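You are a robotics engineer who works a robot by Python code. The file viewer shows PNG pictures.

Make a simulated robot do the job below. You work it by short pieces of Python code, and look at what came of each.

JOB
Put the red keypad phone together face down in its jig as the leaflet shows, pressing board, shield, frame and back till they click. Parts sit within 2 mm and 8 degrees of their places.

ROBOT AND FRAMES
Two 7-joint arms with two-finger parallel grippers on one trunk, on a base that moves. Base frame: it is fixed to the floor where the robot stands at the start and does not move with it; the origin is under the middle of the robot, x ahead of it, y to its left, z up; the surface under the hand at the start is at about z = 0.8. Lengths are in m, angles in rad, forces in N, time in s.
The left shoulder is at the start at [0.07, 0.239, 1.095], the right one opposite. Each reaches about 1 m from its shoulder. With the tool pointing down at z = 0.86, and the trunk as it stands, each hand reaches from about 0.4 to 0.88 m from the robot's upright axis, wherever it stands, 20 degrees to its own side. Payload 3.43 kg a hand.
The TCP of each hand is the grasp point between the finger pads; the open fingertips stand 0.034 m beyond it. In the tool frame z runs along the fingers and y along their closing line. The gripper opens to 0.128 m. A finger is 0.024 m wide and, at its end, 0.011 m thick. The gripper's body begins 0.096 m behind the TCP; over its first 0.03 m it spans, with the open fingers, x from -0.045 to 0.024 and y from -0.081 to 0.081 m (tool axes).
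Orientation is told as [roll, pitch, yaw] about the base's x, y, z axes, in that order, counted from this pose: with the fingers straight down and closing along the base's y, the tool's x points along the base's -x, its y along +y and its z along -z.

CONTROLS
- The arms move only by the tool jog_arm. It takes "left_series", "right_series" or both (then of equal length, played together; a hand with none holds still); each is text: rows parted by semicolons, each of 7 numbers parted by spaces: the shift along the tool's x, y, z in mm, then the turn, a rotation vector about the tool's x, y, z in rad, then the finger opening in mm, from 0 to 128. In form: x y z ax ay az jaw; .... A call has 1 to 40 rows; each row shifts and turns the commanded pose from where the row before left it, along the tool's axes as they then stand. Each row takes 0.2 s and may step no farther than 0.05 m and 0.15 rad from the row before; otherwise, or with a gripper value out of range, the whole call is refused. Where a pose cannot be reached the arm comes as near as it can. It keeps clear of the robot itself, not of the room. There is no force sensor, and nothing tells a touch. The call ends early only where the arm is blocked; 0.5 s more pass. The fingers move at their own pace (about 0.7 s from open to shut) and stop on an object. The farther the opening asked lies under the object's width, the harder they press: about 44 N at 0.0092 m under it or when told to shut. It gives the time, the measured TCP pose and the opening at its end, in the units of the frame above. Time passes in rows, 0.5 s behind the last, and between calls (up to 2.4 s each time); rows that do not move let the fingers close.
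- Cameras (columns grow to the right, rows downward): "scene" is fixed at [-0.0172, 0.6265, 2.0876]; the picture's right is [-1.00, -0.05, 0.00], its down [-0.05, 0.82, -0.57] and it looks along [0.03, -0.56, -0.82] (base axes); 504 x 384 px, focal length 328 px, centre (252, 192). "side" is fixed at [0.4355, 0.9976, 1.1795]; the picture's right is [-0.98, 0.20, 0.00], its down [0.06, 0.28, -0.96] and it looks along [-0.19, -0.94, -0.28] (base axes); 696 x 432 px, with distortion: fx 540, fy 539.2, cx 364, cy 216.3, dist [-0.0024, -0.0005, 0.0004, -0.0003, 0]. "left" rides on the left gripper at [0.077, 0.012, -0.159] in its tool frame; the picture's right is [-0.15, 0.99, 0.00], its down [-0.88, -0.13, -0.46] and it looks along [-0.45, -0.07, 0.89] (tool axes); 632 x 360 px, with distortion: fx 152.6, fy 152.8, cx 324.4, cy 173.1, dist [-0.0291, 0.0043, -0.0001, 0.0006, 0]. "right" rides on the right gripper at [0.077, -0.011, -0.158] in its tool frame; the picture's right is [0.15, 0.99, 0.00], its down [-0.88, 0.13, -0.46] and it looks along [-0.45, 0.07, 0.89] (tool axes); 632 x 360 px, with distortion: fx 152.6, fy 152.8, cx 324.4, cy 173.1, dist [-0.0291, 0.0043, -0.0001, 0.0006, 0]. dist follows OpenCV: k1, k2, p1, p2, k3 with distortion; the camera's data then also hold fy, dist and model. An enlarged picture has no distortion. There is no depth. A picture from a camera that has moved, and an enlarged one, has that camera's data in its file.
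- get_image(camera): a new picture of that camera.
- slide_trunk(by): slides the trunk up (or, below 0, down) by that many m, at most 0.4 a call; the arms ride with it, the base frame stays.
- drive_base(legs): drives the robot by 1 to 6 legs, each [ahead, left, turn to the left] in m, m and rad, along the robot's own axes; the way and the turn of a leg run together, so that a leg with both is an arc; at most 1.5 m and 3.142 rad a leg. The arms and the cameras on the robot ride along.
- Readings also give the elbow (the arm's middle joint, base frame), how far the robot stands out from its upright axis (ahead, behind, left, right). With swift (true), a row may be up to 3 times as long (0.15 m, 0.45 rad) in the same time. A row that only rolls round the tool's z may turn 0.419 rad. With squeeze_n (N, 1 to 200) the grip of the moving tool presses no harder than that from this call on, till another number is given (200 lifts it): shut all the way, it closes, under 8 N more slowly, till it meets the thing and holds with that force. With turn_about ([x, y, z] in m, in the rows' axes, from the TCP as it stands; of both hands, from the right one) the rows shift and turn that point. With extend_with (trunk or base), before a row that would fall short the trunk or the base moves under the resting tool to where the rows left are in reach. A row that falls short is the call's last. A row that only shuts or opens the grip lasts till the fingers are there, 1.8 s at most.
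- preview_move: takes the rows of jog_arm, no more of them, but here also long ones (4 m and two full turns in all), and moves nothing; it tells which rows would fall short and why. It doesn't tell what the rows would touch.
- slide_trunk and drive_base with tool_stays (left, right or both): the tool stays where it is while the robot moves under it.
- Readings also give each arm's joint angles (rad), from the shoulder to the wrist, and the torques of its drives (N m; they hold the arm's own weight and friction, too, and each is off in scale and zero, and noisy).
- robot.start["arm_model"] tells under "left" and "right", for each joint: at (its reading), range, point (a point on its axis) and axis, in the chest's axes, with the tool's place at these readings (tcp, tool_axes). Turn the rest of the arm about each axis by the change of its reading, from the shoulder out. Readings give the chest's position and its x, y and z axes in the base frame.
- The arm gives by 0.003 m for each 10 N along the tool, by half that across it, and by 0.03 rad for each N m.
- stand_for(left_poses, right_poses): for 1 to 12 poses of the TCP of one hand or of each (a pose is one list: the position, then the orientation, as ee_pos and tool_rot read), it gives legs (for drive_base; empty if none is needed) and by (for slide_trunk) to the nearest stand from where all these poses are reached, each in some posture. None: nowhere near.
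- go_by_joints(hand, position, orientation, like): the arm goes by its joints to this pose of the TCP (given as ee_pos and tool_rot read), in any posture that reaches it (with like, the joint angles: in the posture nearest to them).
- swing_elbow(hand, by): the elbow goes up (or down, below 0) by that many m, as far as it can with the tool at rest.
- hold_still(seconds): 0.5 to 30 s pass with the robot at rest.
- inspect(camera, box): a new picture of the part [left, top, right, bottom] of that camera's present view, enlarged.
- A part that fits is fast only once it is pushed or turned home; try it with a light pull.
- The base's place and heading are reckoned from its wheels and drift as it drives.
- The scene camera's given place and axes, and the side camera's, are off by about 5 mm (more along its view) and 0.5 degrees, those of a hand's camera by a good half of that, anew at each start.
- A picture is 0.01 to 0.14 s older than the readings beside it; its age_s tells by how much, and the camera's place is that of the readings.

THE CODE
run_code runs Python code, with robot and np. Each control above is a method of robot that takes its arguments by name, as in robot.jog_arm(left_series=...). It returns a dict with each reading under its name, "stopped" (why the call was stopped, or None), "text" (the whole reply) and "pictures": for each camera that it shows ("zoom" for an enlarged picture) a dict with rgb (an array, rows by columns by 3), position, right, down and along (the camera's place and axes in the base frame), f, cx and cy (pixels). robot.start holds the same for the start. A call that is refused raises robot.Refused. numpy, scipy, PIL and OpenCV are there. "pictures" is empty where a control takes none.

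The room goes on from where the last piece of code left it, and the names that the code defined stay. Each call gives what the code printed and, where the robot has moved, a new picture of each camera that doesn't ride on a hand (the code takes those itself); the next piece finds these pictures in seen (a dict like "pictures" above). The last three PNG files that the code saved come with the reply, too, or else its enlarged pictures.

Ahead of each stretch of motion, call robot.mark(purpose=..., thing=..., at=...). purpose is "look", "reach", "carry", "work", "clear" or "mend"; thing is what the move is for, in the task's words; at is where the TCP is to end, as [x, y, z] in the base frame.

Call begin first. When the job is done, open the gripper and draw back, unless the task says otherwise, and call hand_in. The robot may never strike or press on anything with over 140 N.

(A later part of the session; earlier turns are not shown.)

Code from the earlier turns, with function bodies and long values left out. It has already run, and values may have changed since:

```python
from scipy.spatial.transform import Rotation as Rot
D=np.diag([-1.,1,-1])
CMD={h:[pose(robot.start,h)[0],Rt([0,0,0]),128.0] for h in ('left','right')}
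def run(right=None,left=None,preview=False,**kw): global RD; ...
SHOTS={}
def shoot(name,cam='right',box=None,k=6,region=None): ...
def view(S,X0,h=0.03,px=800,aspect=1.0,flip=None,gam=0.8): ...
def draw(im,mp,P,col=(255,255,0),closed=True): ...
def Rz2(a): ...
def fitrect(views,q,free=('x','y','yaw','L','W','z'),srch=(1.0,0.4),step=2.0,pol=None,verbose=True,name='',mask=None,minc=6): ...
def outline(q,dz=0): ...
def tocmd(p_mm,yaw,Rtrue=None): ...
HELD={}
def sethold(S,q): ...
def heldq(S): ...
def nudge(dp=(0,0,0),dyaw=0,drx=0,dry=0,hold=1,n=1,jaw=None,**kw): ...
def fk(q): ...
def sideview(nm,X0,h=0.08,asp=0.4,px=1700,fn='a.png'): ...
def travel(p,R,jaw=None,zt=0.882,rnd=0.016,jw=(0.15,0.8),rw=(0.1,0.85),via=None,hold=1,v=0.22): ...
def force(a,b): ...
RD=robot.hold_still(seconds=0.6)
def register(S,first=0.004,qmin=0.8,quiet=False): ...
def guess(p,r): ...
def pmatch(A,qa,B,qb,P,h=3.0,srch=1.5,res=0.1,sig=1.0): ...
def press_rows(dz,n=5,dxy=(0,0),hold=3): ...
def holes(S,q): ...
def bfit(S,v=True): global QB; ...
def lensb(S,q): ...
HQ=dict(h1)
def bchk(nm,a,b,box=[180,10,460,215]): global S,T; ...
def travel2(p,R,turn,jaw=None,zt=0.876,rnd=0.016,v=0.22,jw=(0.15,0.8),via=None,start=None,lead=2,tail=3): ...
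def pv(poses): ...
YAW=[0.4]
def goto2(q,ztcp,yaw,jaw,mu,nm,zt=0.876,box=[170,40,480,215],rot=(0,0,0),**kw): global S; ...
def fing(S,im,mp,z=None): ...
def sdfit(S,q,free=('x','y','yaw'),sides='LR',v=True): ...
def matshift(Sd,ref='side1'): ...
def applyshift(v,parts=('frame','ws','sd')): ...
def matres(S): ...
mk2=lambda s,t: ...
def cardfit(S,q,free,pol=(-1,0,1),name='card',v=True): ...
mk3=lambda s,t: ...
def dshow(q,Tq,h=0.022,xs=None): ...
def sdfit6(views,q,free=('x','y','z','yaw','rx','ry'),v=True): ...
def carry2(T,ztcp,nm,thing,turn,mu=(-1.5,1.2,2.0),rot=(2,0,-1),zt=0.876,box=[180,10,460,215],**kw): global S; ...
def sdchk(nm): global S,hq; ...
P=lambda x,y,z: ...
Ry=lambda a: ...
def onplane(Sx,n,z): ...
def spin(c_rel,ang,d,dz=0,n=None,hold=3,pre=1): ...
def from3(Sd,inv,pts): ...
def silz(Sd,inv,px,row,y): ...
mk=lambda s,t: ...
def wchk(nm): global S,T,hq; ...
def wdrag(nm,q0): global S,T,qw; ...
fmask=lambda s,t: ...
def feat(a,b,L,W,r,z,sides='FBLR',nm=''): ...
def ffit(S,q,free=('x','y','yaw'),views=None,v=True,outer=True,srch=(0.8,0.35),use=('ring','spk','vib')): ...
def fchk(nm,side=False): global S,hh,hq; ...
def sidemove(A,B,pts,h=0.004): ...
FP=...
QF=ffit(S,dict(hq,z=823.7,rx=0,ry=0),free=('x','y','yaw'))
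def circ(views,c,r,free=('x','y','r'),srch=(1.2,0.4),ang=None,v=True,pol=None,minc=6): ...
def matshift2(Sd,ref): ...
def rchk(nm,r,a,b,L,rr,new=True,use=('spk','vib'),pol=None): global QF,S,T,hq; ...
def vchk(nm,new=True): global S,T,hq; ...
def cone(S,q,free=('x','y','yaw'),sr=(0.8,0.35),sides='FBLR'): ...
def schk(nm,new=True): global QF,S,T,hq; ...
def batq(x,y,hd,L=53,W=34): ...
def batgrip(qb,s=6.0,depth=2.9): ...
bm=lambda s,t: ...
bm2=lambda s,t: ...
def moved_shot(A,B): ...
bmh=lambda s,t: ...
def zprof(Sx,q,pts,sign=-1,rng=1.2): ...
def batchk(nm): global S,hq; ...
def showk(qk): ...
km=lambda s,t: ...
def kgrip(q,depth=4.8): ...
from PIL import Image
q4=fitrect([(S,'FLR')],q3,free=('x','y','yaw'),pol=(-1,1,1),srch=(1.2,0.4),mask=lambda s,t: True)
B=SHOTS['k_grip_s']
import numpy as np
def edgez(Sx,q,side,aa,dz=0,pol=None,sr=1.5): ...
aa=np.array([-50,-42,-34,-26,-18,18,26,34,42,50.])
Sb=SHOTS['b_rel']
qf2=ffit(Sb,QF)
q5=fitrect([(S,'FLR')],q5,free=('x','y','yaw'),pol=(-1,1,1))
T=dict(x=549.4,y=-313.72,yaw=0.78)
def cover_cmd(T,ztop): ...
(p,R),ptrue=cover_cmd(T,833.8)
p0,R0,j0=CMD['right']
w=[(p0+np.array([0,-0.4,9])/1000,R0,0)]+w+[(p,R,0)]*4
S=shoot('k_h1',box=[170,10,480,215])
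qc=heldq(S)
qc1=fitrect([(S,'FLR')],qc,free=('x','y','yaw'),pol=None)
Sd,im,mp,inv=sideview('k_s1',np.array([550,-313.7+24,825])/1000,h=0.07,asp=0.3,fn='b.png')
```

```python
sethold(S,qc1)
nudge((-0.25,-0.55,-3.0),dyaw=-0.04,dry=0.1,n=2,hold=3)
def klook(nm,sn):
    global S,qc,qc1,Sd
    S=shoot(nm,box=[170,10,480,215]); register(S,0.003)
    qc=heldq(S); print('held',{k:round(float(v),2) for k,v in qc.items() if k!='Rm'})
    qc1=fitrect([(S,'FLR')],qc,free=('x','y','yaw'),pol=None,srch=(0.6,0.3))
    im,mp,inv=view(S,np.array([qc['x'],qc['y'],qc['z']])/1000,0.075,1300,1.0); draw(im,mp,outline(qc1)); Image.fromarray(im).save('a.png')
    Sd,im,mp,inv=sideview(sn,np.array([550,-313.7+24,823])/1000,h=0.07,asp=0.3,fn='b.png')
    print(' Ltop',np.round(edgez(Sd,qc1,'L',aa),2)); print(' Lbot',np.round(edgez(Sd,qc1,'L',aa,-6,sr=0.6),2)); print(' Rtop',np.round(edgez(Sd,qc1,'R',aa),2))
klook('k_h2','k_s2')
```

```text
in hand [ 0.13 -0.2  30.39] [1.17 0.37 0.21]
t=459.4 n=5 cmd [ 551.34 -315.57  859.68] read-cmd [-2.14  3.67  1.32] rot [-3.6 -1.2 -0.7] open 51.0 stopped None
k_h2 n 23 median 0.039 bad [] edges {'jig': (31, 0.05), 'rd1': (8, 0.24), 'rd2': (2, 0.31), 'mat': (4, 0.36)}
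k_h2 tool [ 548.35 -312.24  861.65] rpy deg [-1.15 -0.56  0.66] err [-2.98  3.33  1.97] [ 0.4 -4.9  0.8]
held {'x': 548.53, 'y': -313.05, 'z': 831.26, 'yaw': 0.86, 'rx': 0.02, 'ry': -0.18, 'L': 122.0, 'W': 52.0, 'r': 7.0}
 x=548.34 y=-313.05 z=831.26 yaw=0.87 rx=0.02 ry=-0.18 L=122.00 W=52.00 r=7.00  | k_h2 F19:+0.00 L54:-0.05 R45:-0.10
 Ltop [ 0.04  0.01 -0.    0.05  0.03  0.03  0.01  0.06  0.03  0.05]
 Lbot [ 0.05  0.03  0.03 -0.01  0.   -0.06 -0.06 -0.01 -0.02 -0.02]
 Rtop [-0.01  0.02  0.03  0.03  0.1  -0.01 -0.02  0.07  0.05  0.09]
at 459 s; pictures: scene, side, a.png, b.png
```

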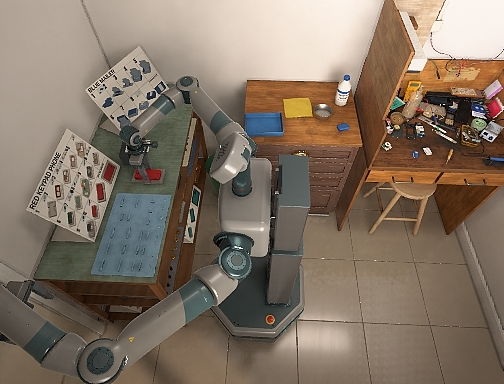

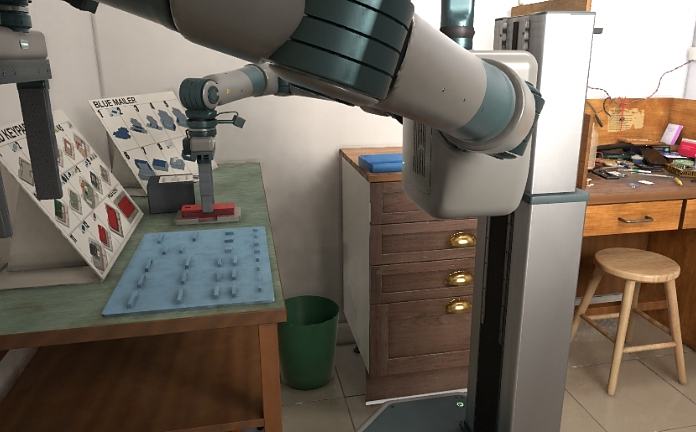

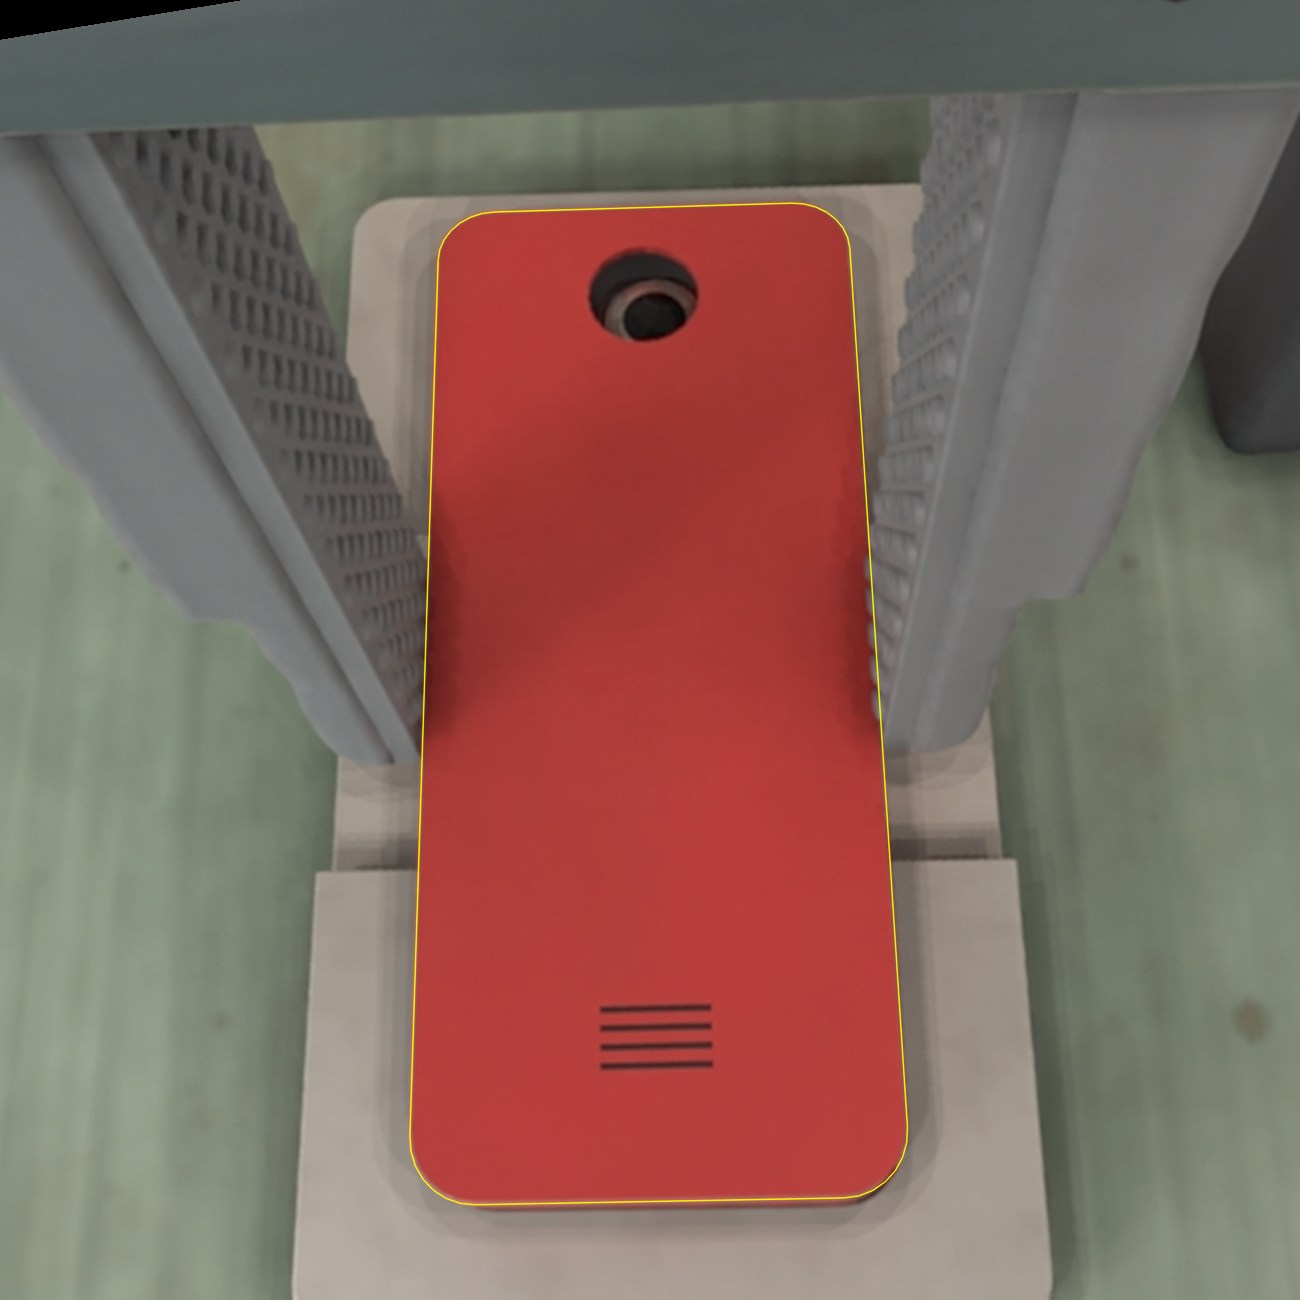

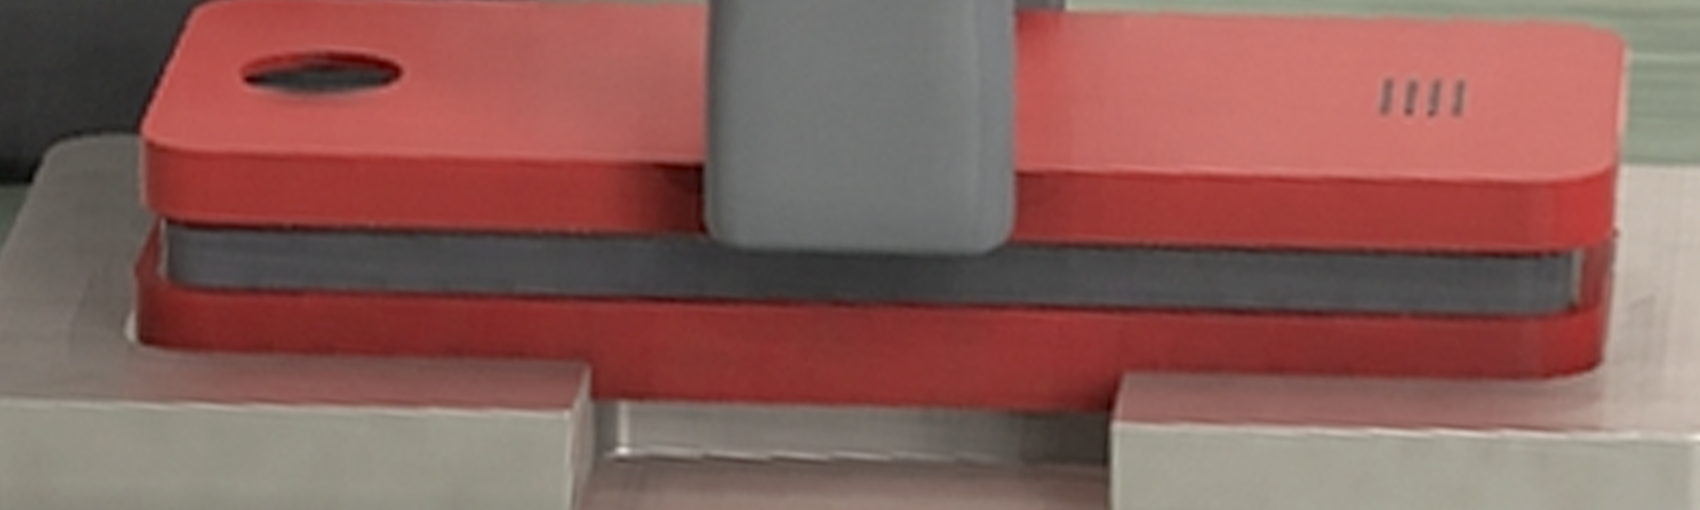

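```python
nudge((0.75,-0.55,-0.5),n=1,hold=3)
klook('k_h3','k_s3')
```

```text
t=460.3 n=4 cmd [ 552.09 -316.12  859.18] read-cmd [-2.19  3.42  2.12] rot [-3.6 -1.2 -0.7] open 51.0 stopped None
k_h3 n 23 median 0.038 bad [] edges {'jig': (29, 0.02), 'rd1': (7, 0.29), 'mat': (4, 0.37)}
k_h3 tool [ 549.41 -313.2   861.66] rpy deg [-1.17 -0.56  0.66] err [-2.68  2.91  2.48] [ 0.1 -4.9  0.9]
held {'x': 549.58, 'y': -314.02, 'z': 831.28, 'yaw': 0.86, 'rx': 0.0, 'ry': -0.18, 'L': 122.0, 'W': 52.0, 'r': 7.0}
 x=549.40 y=-314.02 z=831.28 yaw=0.87 rx=0.00 ry=-0.18 L=122.00 W=52.00 r=7.00  | k_h3 F19:-0.00 L54:-0.06 R45:-0.09
 Ltop [0.09 0.07 0.07 0.08 0.11 0.08 0.08 0.1  0.07 0.08]
 Lbot [-0.03  0.03  0.03 -0.02  0.02 -0.06  0.01 -0.05  0.02 -0.  ]
 Rtop [0.14 0.13 0.02 0.01 0.03 0.15 0.09 0.07 0.06 0.11]
at 460 s; pictures: scene, side, a.png, b.png
```

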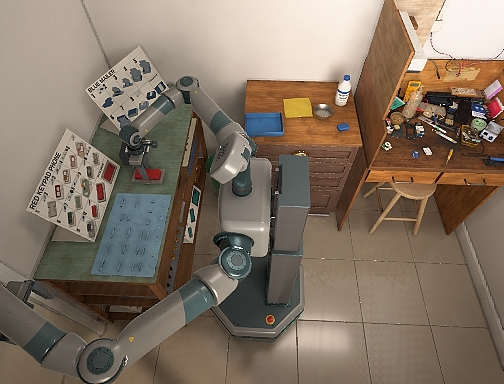

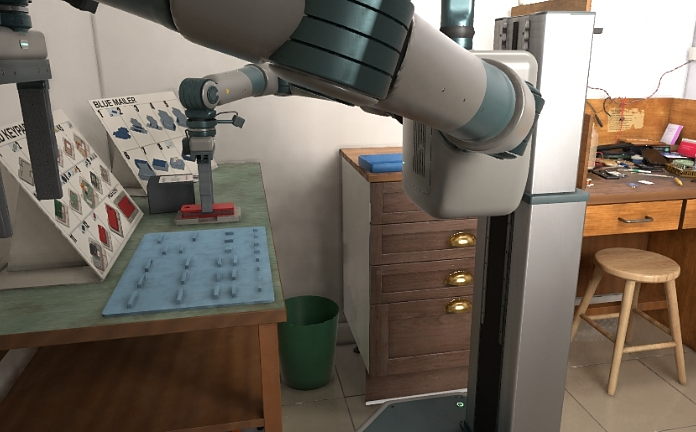

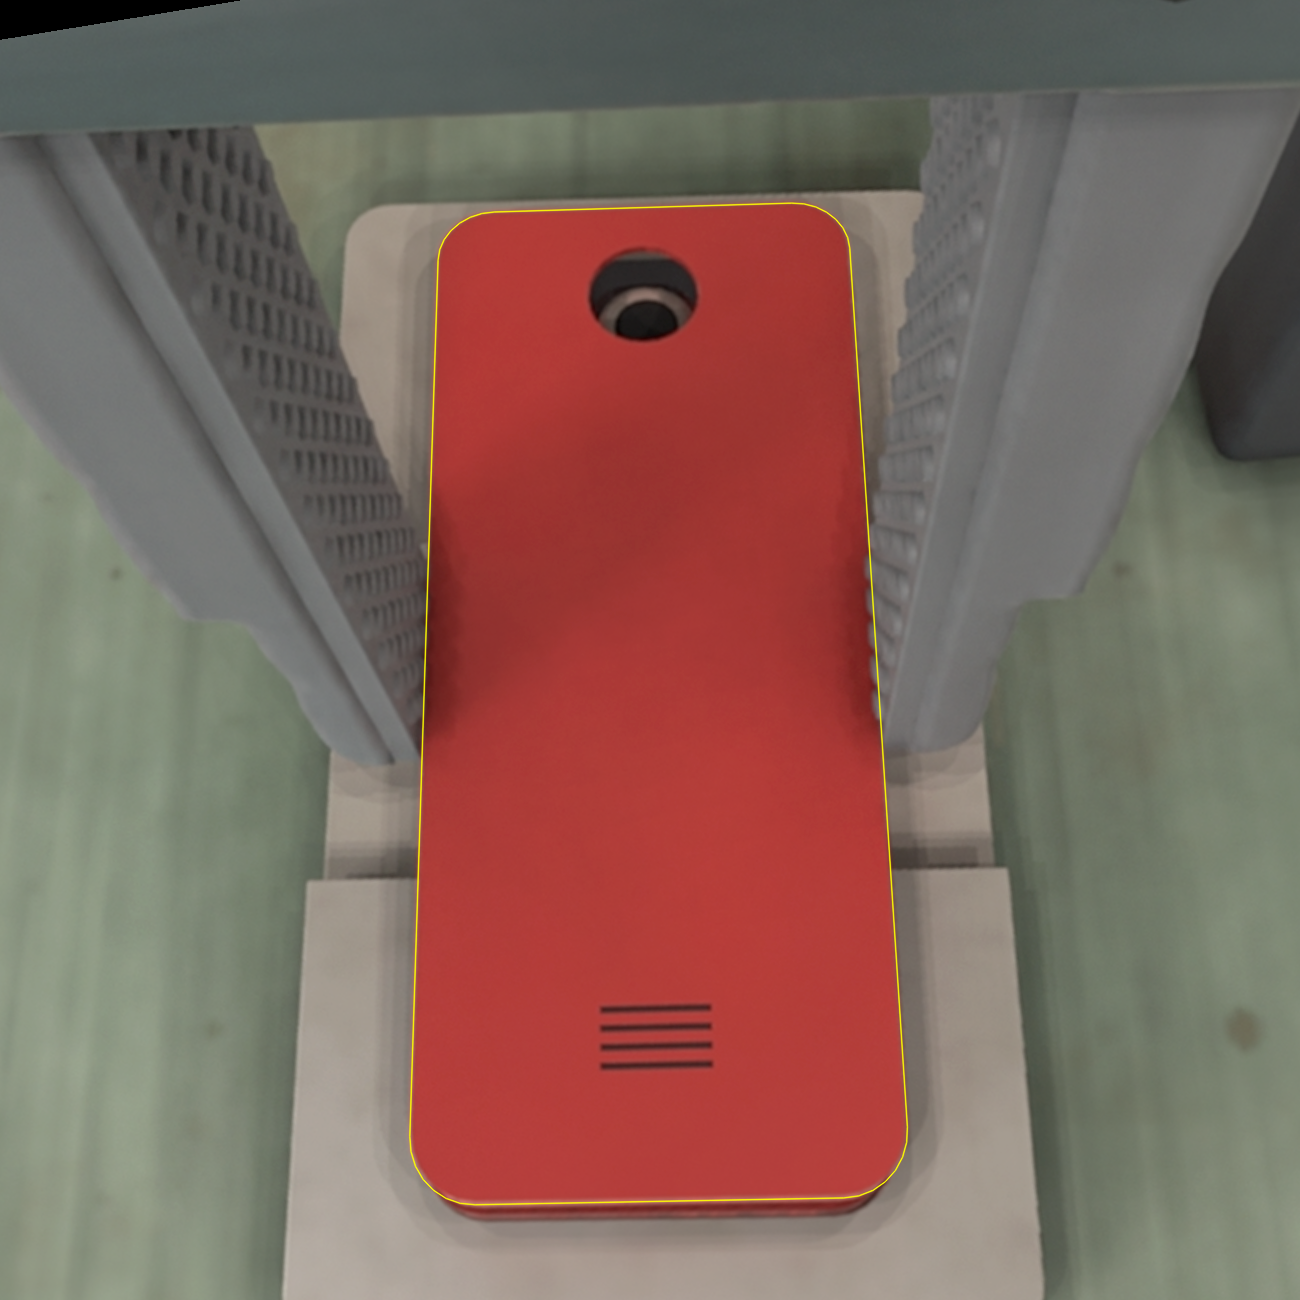

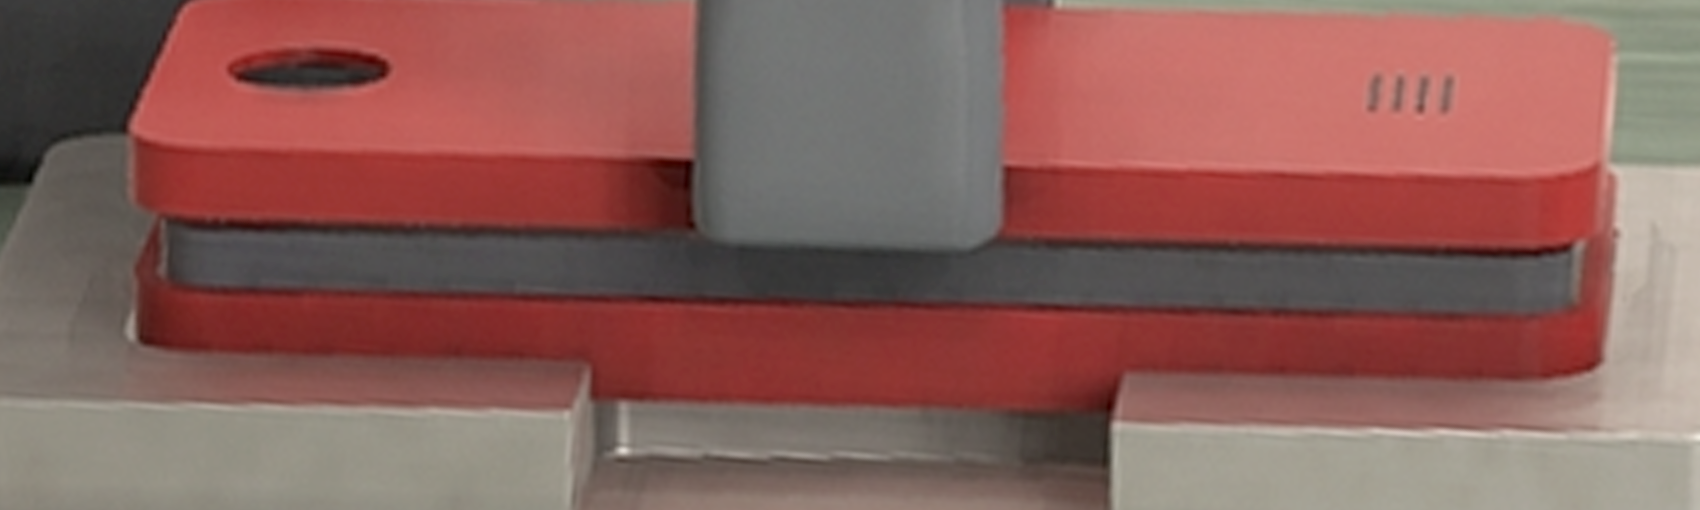

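```python
RD0=RD
run(right=press_rows(-6.8,n=5,dxy=(0,0.1),hold=3))
print('force',force(RD0,RD))
klook('k_h4','k_s4')
```

```text
t=462.0 n=8 cmd [ 552.09 -316.02  852.38] read-cmd [-1.79  4.22  2.92] rot [-1.6 -1.2 -0.7] open 51.0 stopped None
force [ 0.  -0.3  1.6]
k_h4 n 23 median 0.045 bad [] edges {'jig': (32, 0.03), 'rd1': (5, 0.32), 'mat': (2, 0.36)}
k_h4 tool [ 549.88 -312.9   855.53] rpy deg [-1.21 -0.43  0.67] err [-2.21  3.11  3.14] [-0.6 -2.7  1. ]
held {'x': 549.98, 'y': -313.74, 'z': 825.14, 'yaw': 0.87, 'rx': -0.04, 'ry': -0.06, 'L': 122.0, 'W': 52.0, 'r': 7.0}
 x=549.81 y=-313.72 z=825.14 yaw=0.89 rx=-0.04 ry=-0.06 L=122.00 W=52.00 r=7.00  | k_h4 F19:-0.00 L54:-0.06 R44:-0.08
 Ltop [0.11 0.11 0.1  0.1  0.14 0.08 0.07 0.08 0.12 0.1 ]
 Lbot [ 0.34  0.23  0.32  0.29 -0.33   nan  0.16  0.16  0.36  0.2 ]
 Rtop [-0.03  0.01  0.    0.06  0.06  0.05  0.1   0.11  0.1   0.09]
at 462 s; pictures: scene, side, a.png, b.png
```

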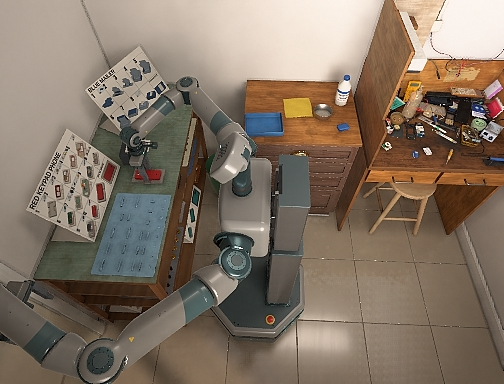

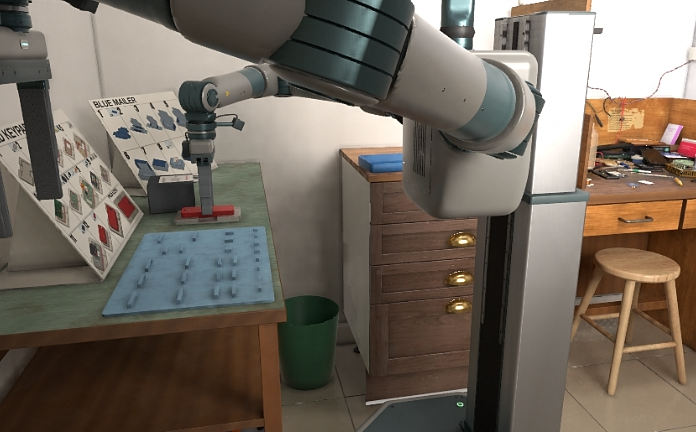

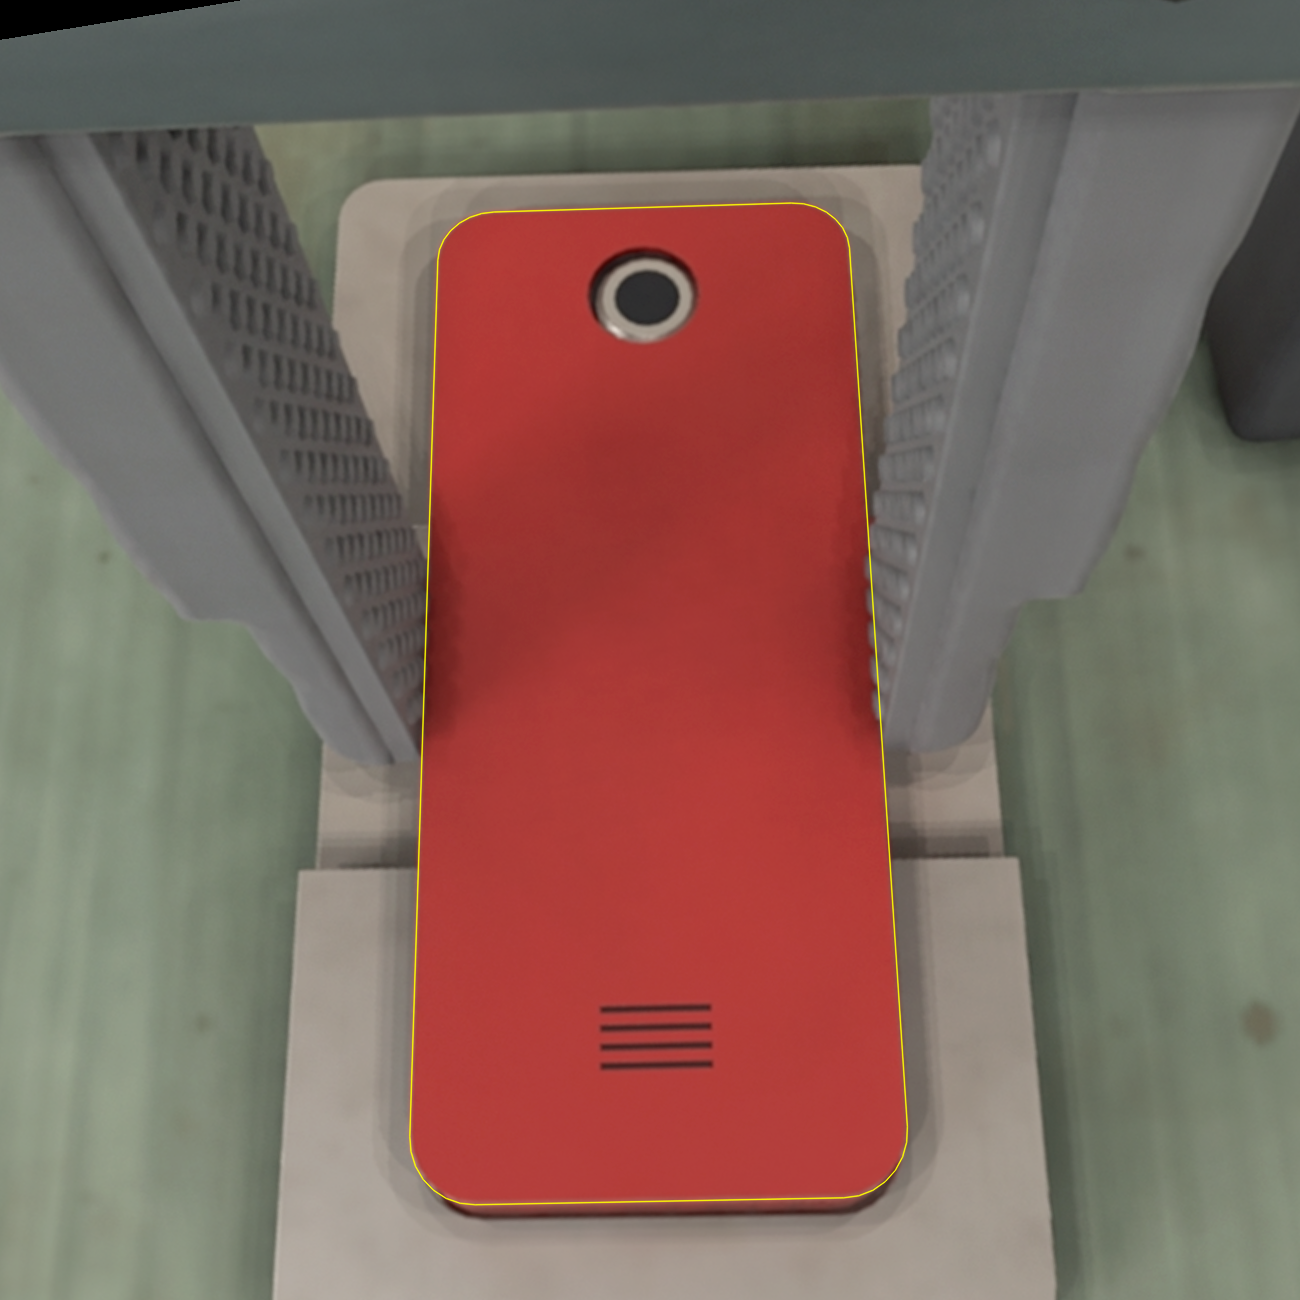

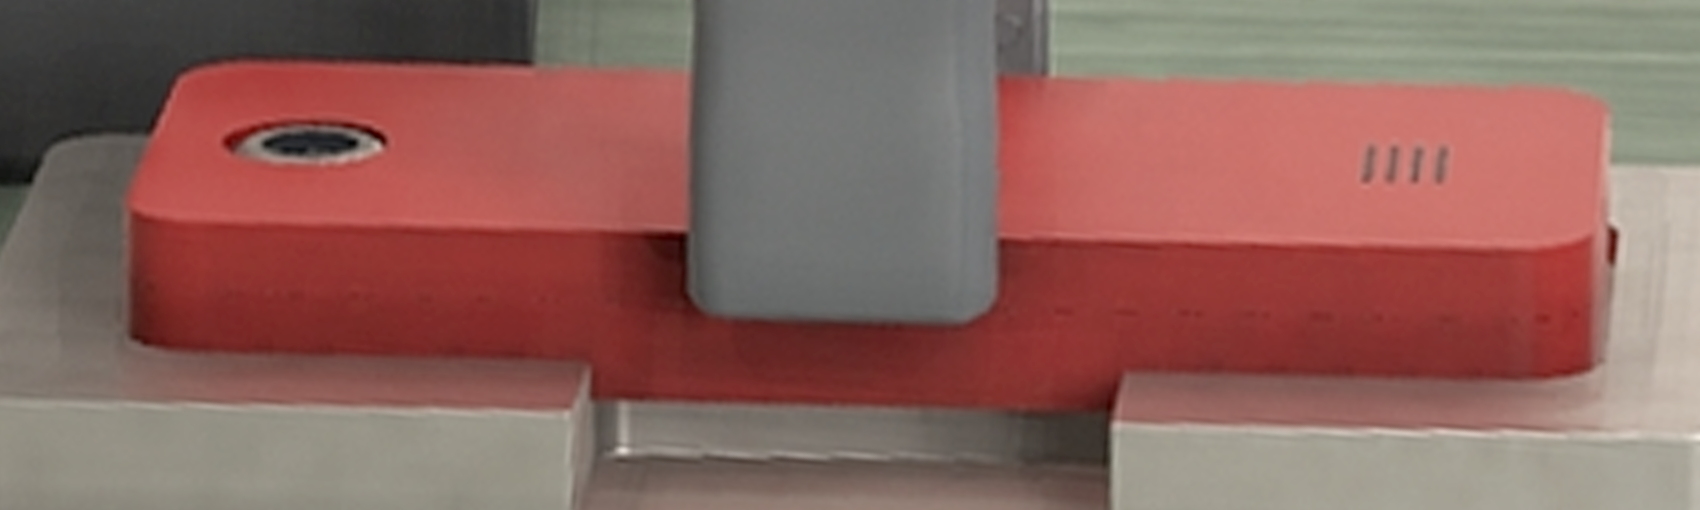

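```python
robot.mark(purpose='work',thing='back cover',at=[0.5498,-0.3129,0.855])
PK0=[CMD['right'][0].copy(),CMD['right'][1].copy(),0]
RD1=RD
run(right=press_rows(-11.0,n=5,dxy=(0,0),hold=3),squeeze_n=40)
print('force',force(RD0,RD))
klook('k_p1','k_s5')
```

```text
t=463.7 n=8 cmd [ 552.09 -316.02  841.38] read-cmd [-1.89  4.02 13.62] rot [ 4.5 -4.1  3.4] open 50.9 stopped None
force [-2.1 -2.8 28.7]
k_p1 n 23 median 0.051 bad [] edges {'jig': (29, 0.04), 'rd1': (4, 0.16), 'mat': (3, 0.36)}
k_p1 tool [ 549.8  -313.1   855.17] rpy deg [-0.82 -0.74  0.8 ] err [-2.29  2.92 13.79] [ 6.1 -8.   3.3]
held {'x': 550.07, 'y': -313.73, 'z': 824.79, 'yaw': 1.0, 'rx': 0.35, 'ry': -0.36, 'L': 122.0, 'W': 52.0, 'r': 7.0}
 x=549.76 y=-313.70 z=824.79 yaw=0.85 rx=0.35 ry=-0.36 L=122.00 W=52.00 r=7.00  | k_p1 F19:+0.01 L52:-0.04 R46:-0.02
 Ltop [ 0.52  0.46  0.43  0.36  0.36  0.07  0.01 -0.   -0.03 -0.1 ]
 Lbot [ 0.42  0.52   nan   nan  0.46   nan  0.2   0.01 -0.02 -0.03]
 Rtop [0.75 0.73 0.69 0.7  0.66 0.48 0.44 0.37 0.3  0.28]
at 464 s; pictures: scene, side, a.png, b.png
```

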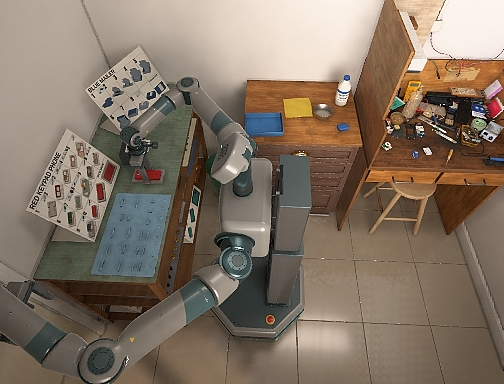

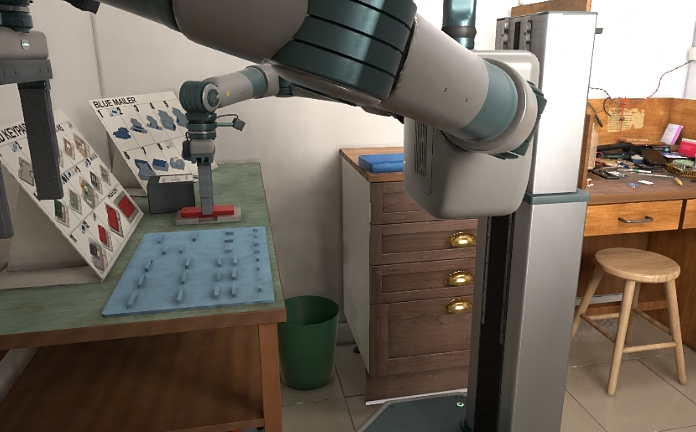

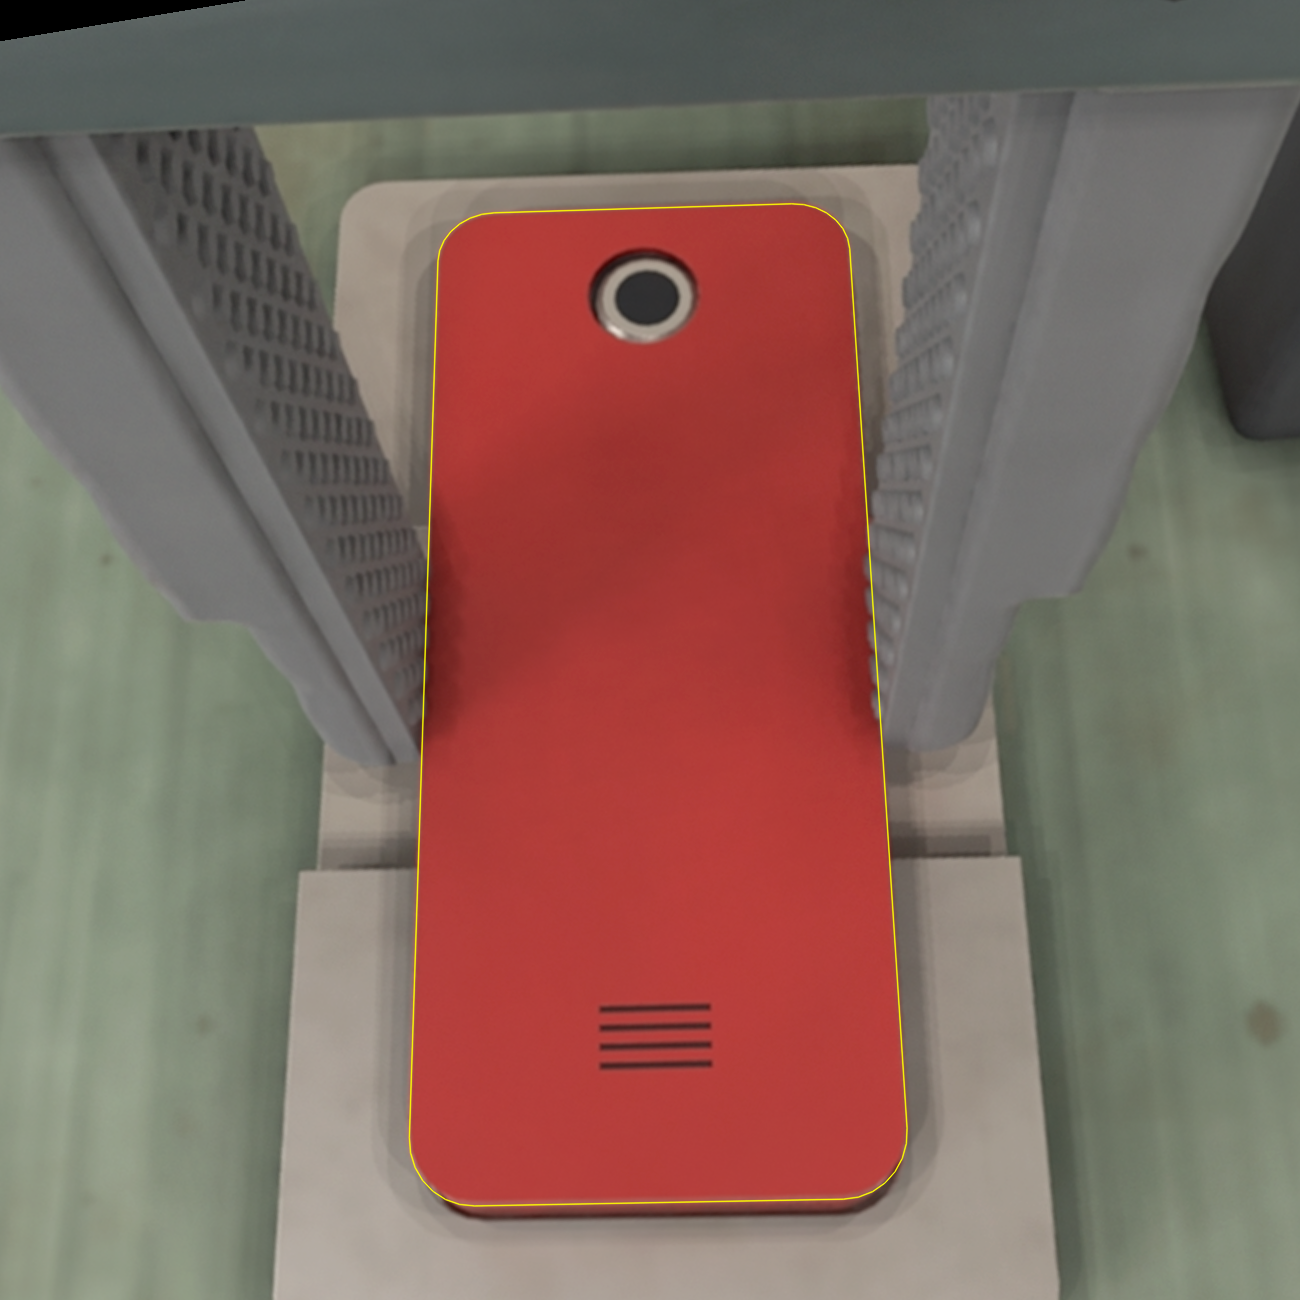

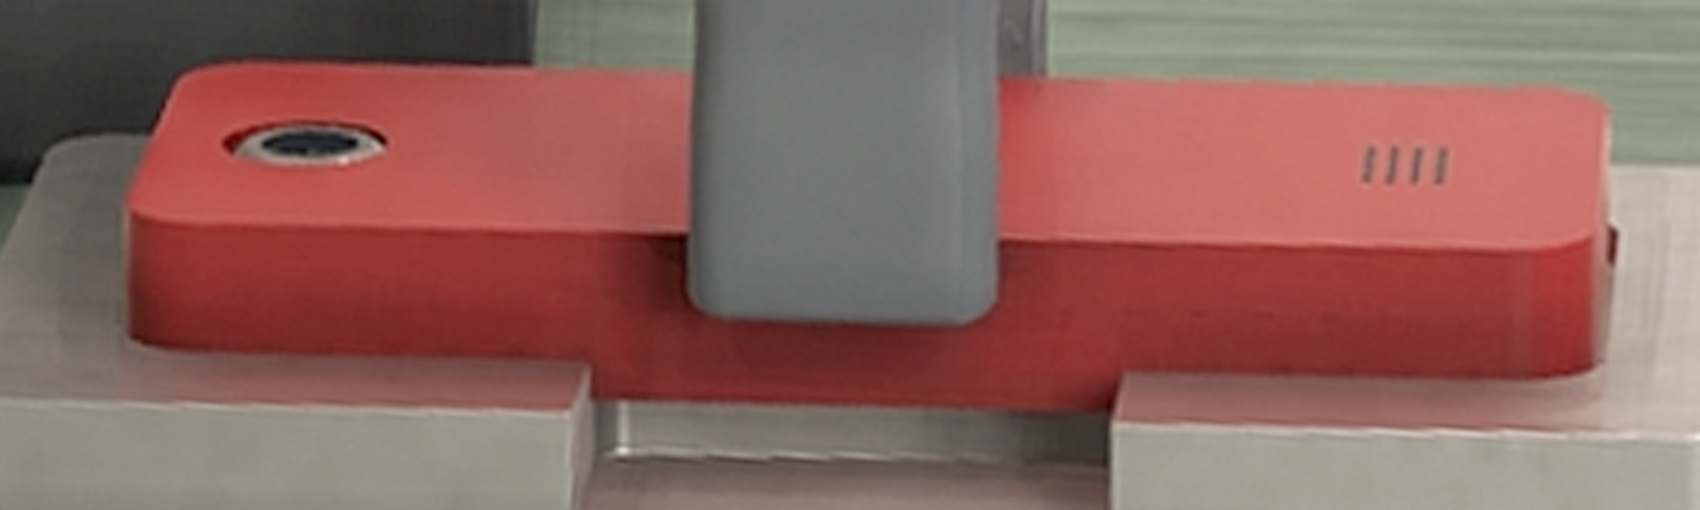

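```python
RDp=RD
run(right=press_rows(11.0+3.4,n=5,dxy=(0,0),hold=3))
print('force',force(RD0,RD))
klook('k_p2','k_s6')
A=SHOTS['k_s5']; B=SHOTS['k_s6']
hq=dict(qc1); hq.update(z=818.85,rx=0,ry=0)
for nm,Sx in (('pressed',A),('pulled',B)):
    print(nm,'housing bottom edge',np.round(edgez(Sx,hq,'L',np.array([-16,-12,-8,-4,0,4,8,12,16.]),dz=-7.5,sr=2.5),2))
print(FP); print(sidemove(A,B,FP))
```

```text
t=465.4 n=8 cmd [ 552.09 -316.02  855.78] read-cmd [-1.99  1.92  0.72] rot [8.4 2.  1.4] open 50.9 stopped None
force [-0.1  0.1 -0.9]
k_p2 n 23 median 0.052 bad [] edges {'jig': (32, 0.03), 'rd1': (7, 0.29), 'mat': (3, 0.36)}
k_p2 tool [ 550.03 -313.33  857.24] rpy deg [-0.73 -0.33  0.66] err [-2.05  2.68  1.46] [ 7.7 -0.8  0.9]
held {'x': 550.08, 'y': -313.92, 'z': 826.85, 'yaw': 0.86, 'rx': 0.44, 'ry': 0.05, 'L': 122.0, 'W': 52.0, 'r': 7.0}
 x=549.78 y=-313.87 z=826.85 yaw=0.71 rx=0.44 ry=0.05 L=122.00 W=52.00 r=7.00  | k_p2 F19:+0.00 L51:-0.05 R46:-0.02
 Ltop [ 0.46  0.41  0.38  0.36  0.29  0.1   0.04 -0.06 -0.06 -0.1 ]
 Lbot [  nan   nan  0.49  0.54 -0.11 -0.52  0.26  0.2   0.1   0.15]
 Rtop [0.85 0.8  0.76 0.65 0.66 0.67 0.33 0.41 0.31 0.24]
pressed housing bottom edge [-0.78 -0.79 -0.78 -0.78 -0.77 -0.79 -0.76 -0.75 -0.74]
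pulled housing bottom edge [1.33 0.61 0.55 0.64 0.63 0.7  0.72 0.65 0.65]
{'ring': (597.7, -313, 824), 'vib': (505.6, -300, 824), 'spk': (505.6, -322, 823.5), 'hF': (609, -289, 816), 'hB': (490, -291, 815), 'hMid': (566, -288, 811), 'jig': (573, -272, 812)}
{'ring': (-0.02, 1.77, 0.95), 'vib': (0.03, 2.41, 0.98), 'spk': (0.02, 2.4, 0.98), 'hF': (-0.04, 0.01, 0.99), 'hB': (-0.01, -0.01, 0.98), 'hMid': (0.02, 1.6, 0.91), 'jig': (0.01, -0.0, 0.96)}
at 465 s; pictures: scene, side, a.png, b.png
```

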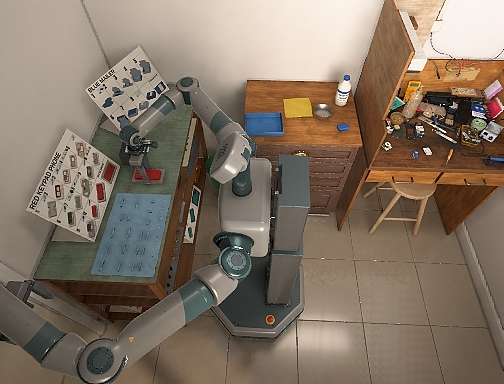

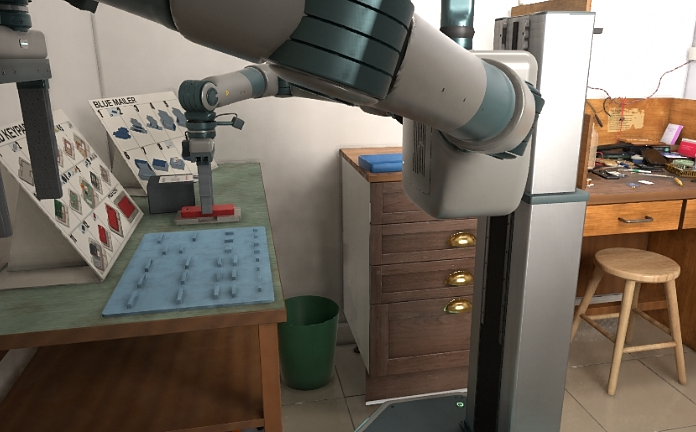

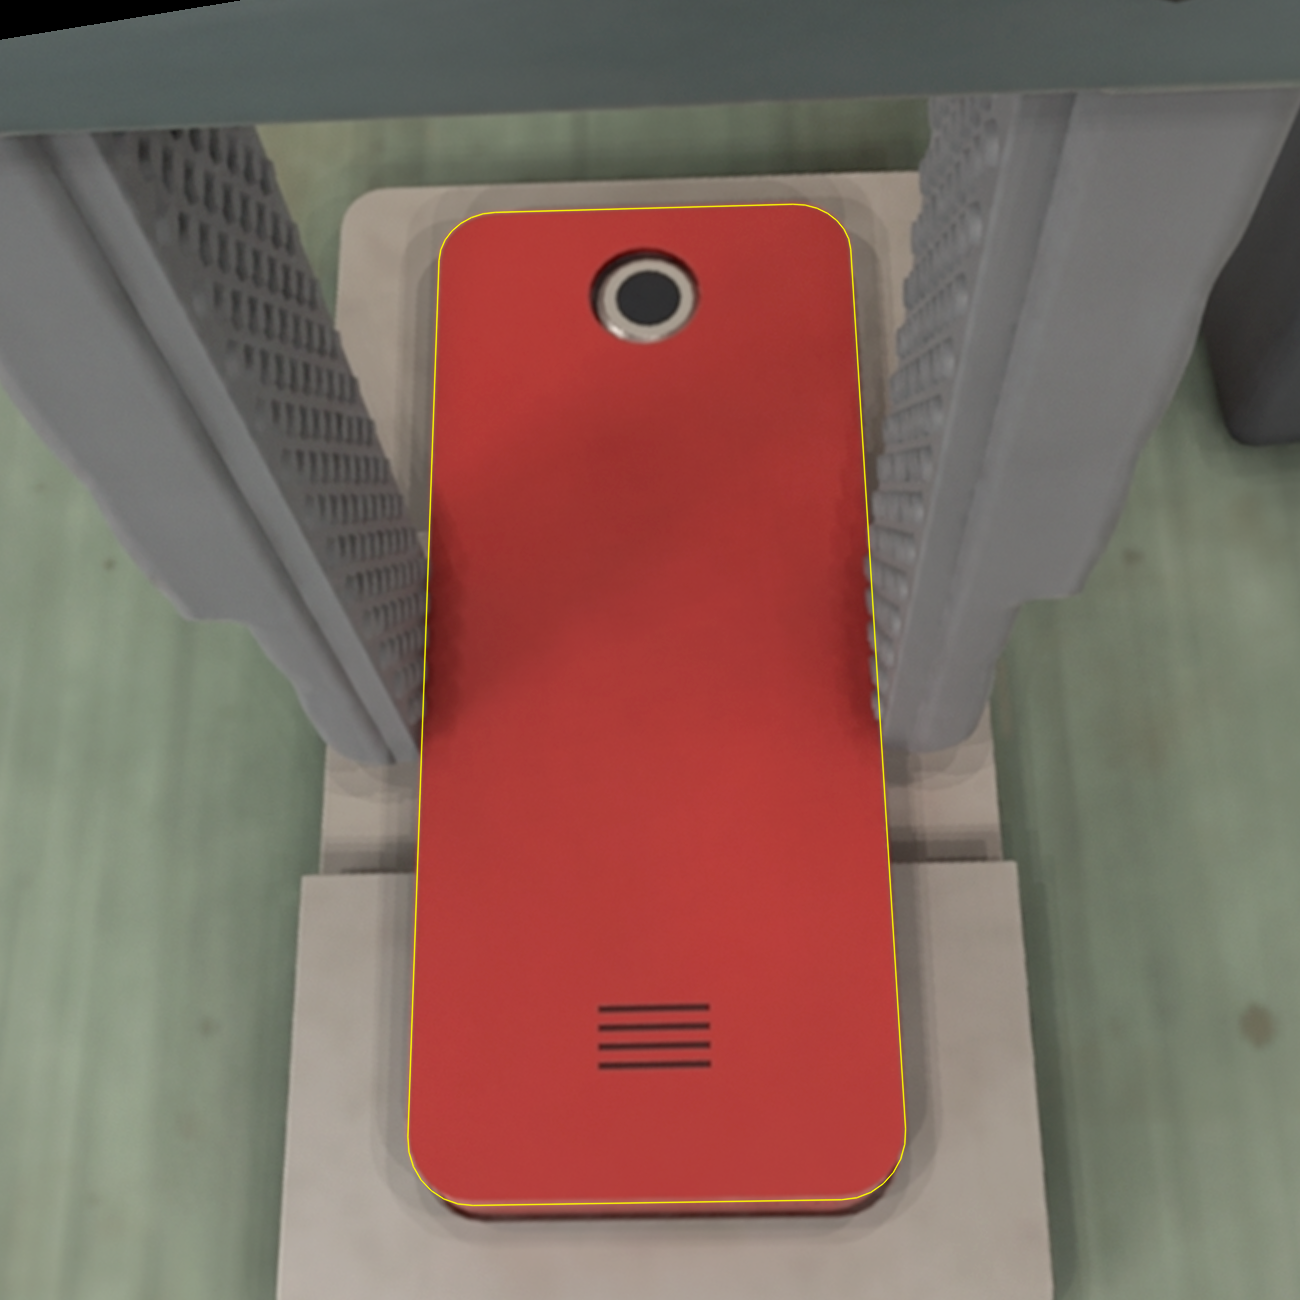

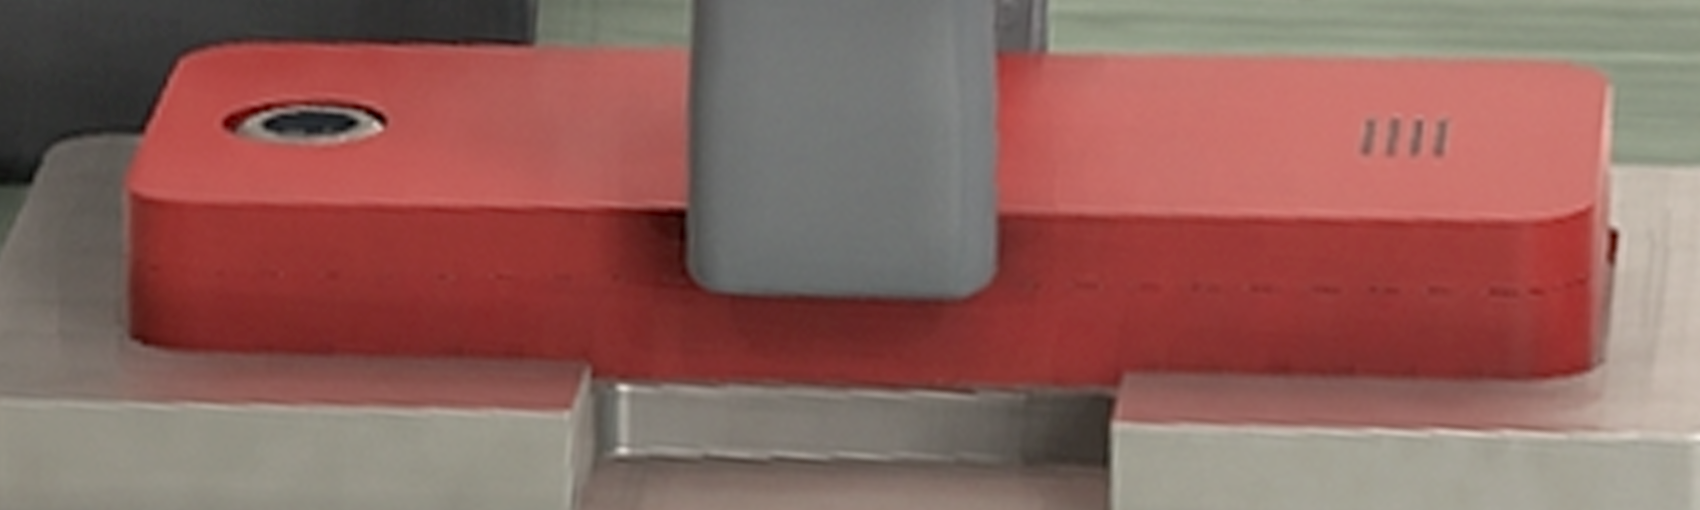

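```python
robot.mark(purpose='carry',thing='phone',at=[0.5498,-0.313,0.8552])
run(right=press_rows(-3.9,n=3,dxy=(0,0),hold=2))
print('force',force(RD0,RD))
Sd,im,mp,inv=sideview('k_s7',np.array([550,-313.7+24,823])/1000,h=0.07,asp=0.3,fn='b.png')
print(sidemove(SHOTS['k_s4'],Sd,FP))
```

```text
t=466.5 n=5 cmd [ 552.09 -316.02  851.88] read-cmd [-1.99  3.82  2.42] rot [ 5.5 -5.1  1.4] open 50.9 stopped None
force [-0.3 -0.1  4. ]
{'ring': (-0.25, 0.17, 0.97), 'vib': (-0.18, 0.24, 0.99), 'spk': (-0.19, 0.23, 0.98), 'hF': (-0.1, -0.04, 0.98), 'hB': (0.03, 0.01, 0.96), 'hMid': (0.01, 0.19, 0.98), 'jig': (0.02, 0.01, 0.99)}
at 467 s; pictures: scene, side, b.png
```

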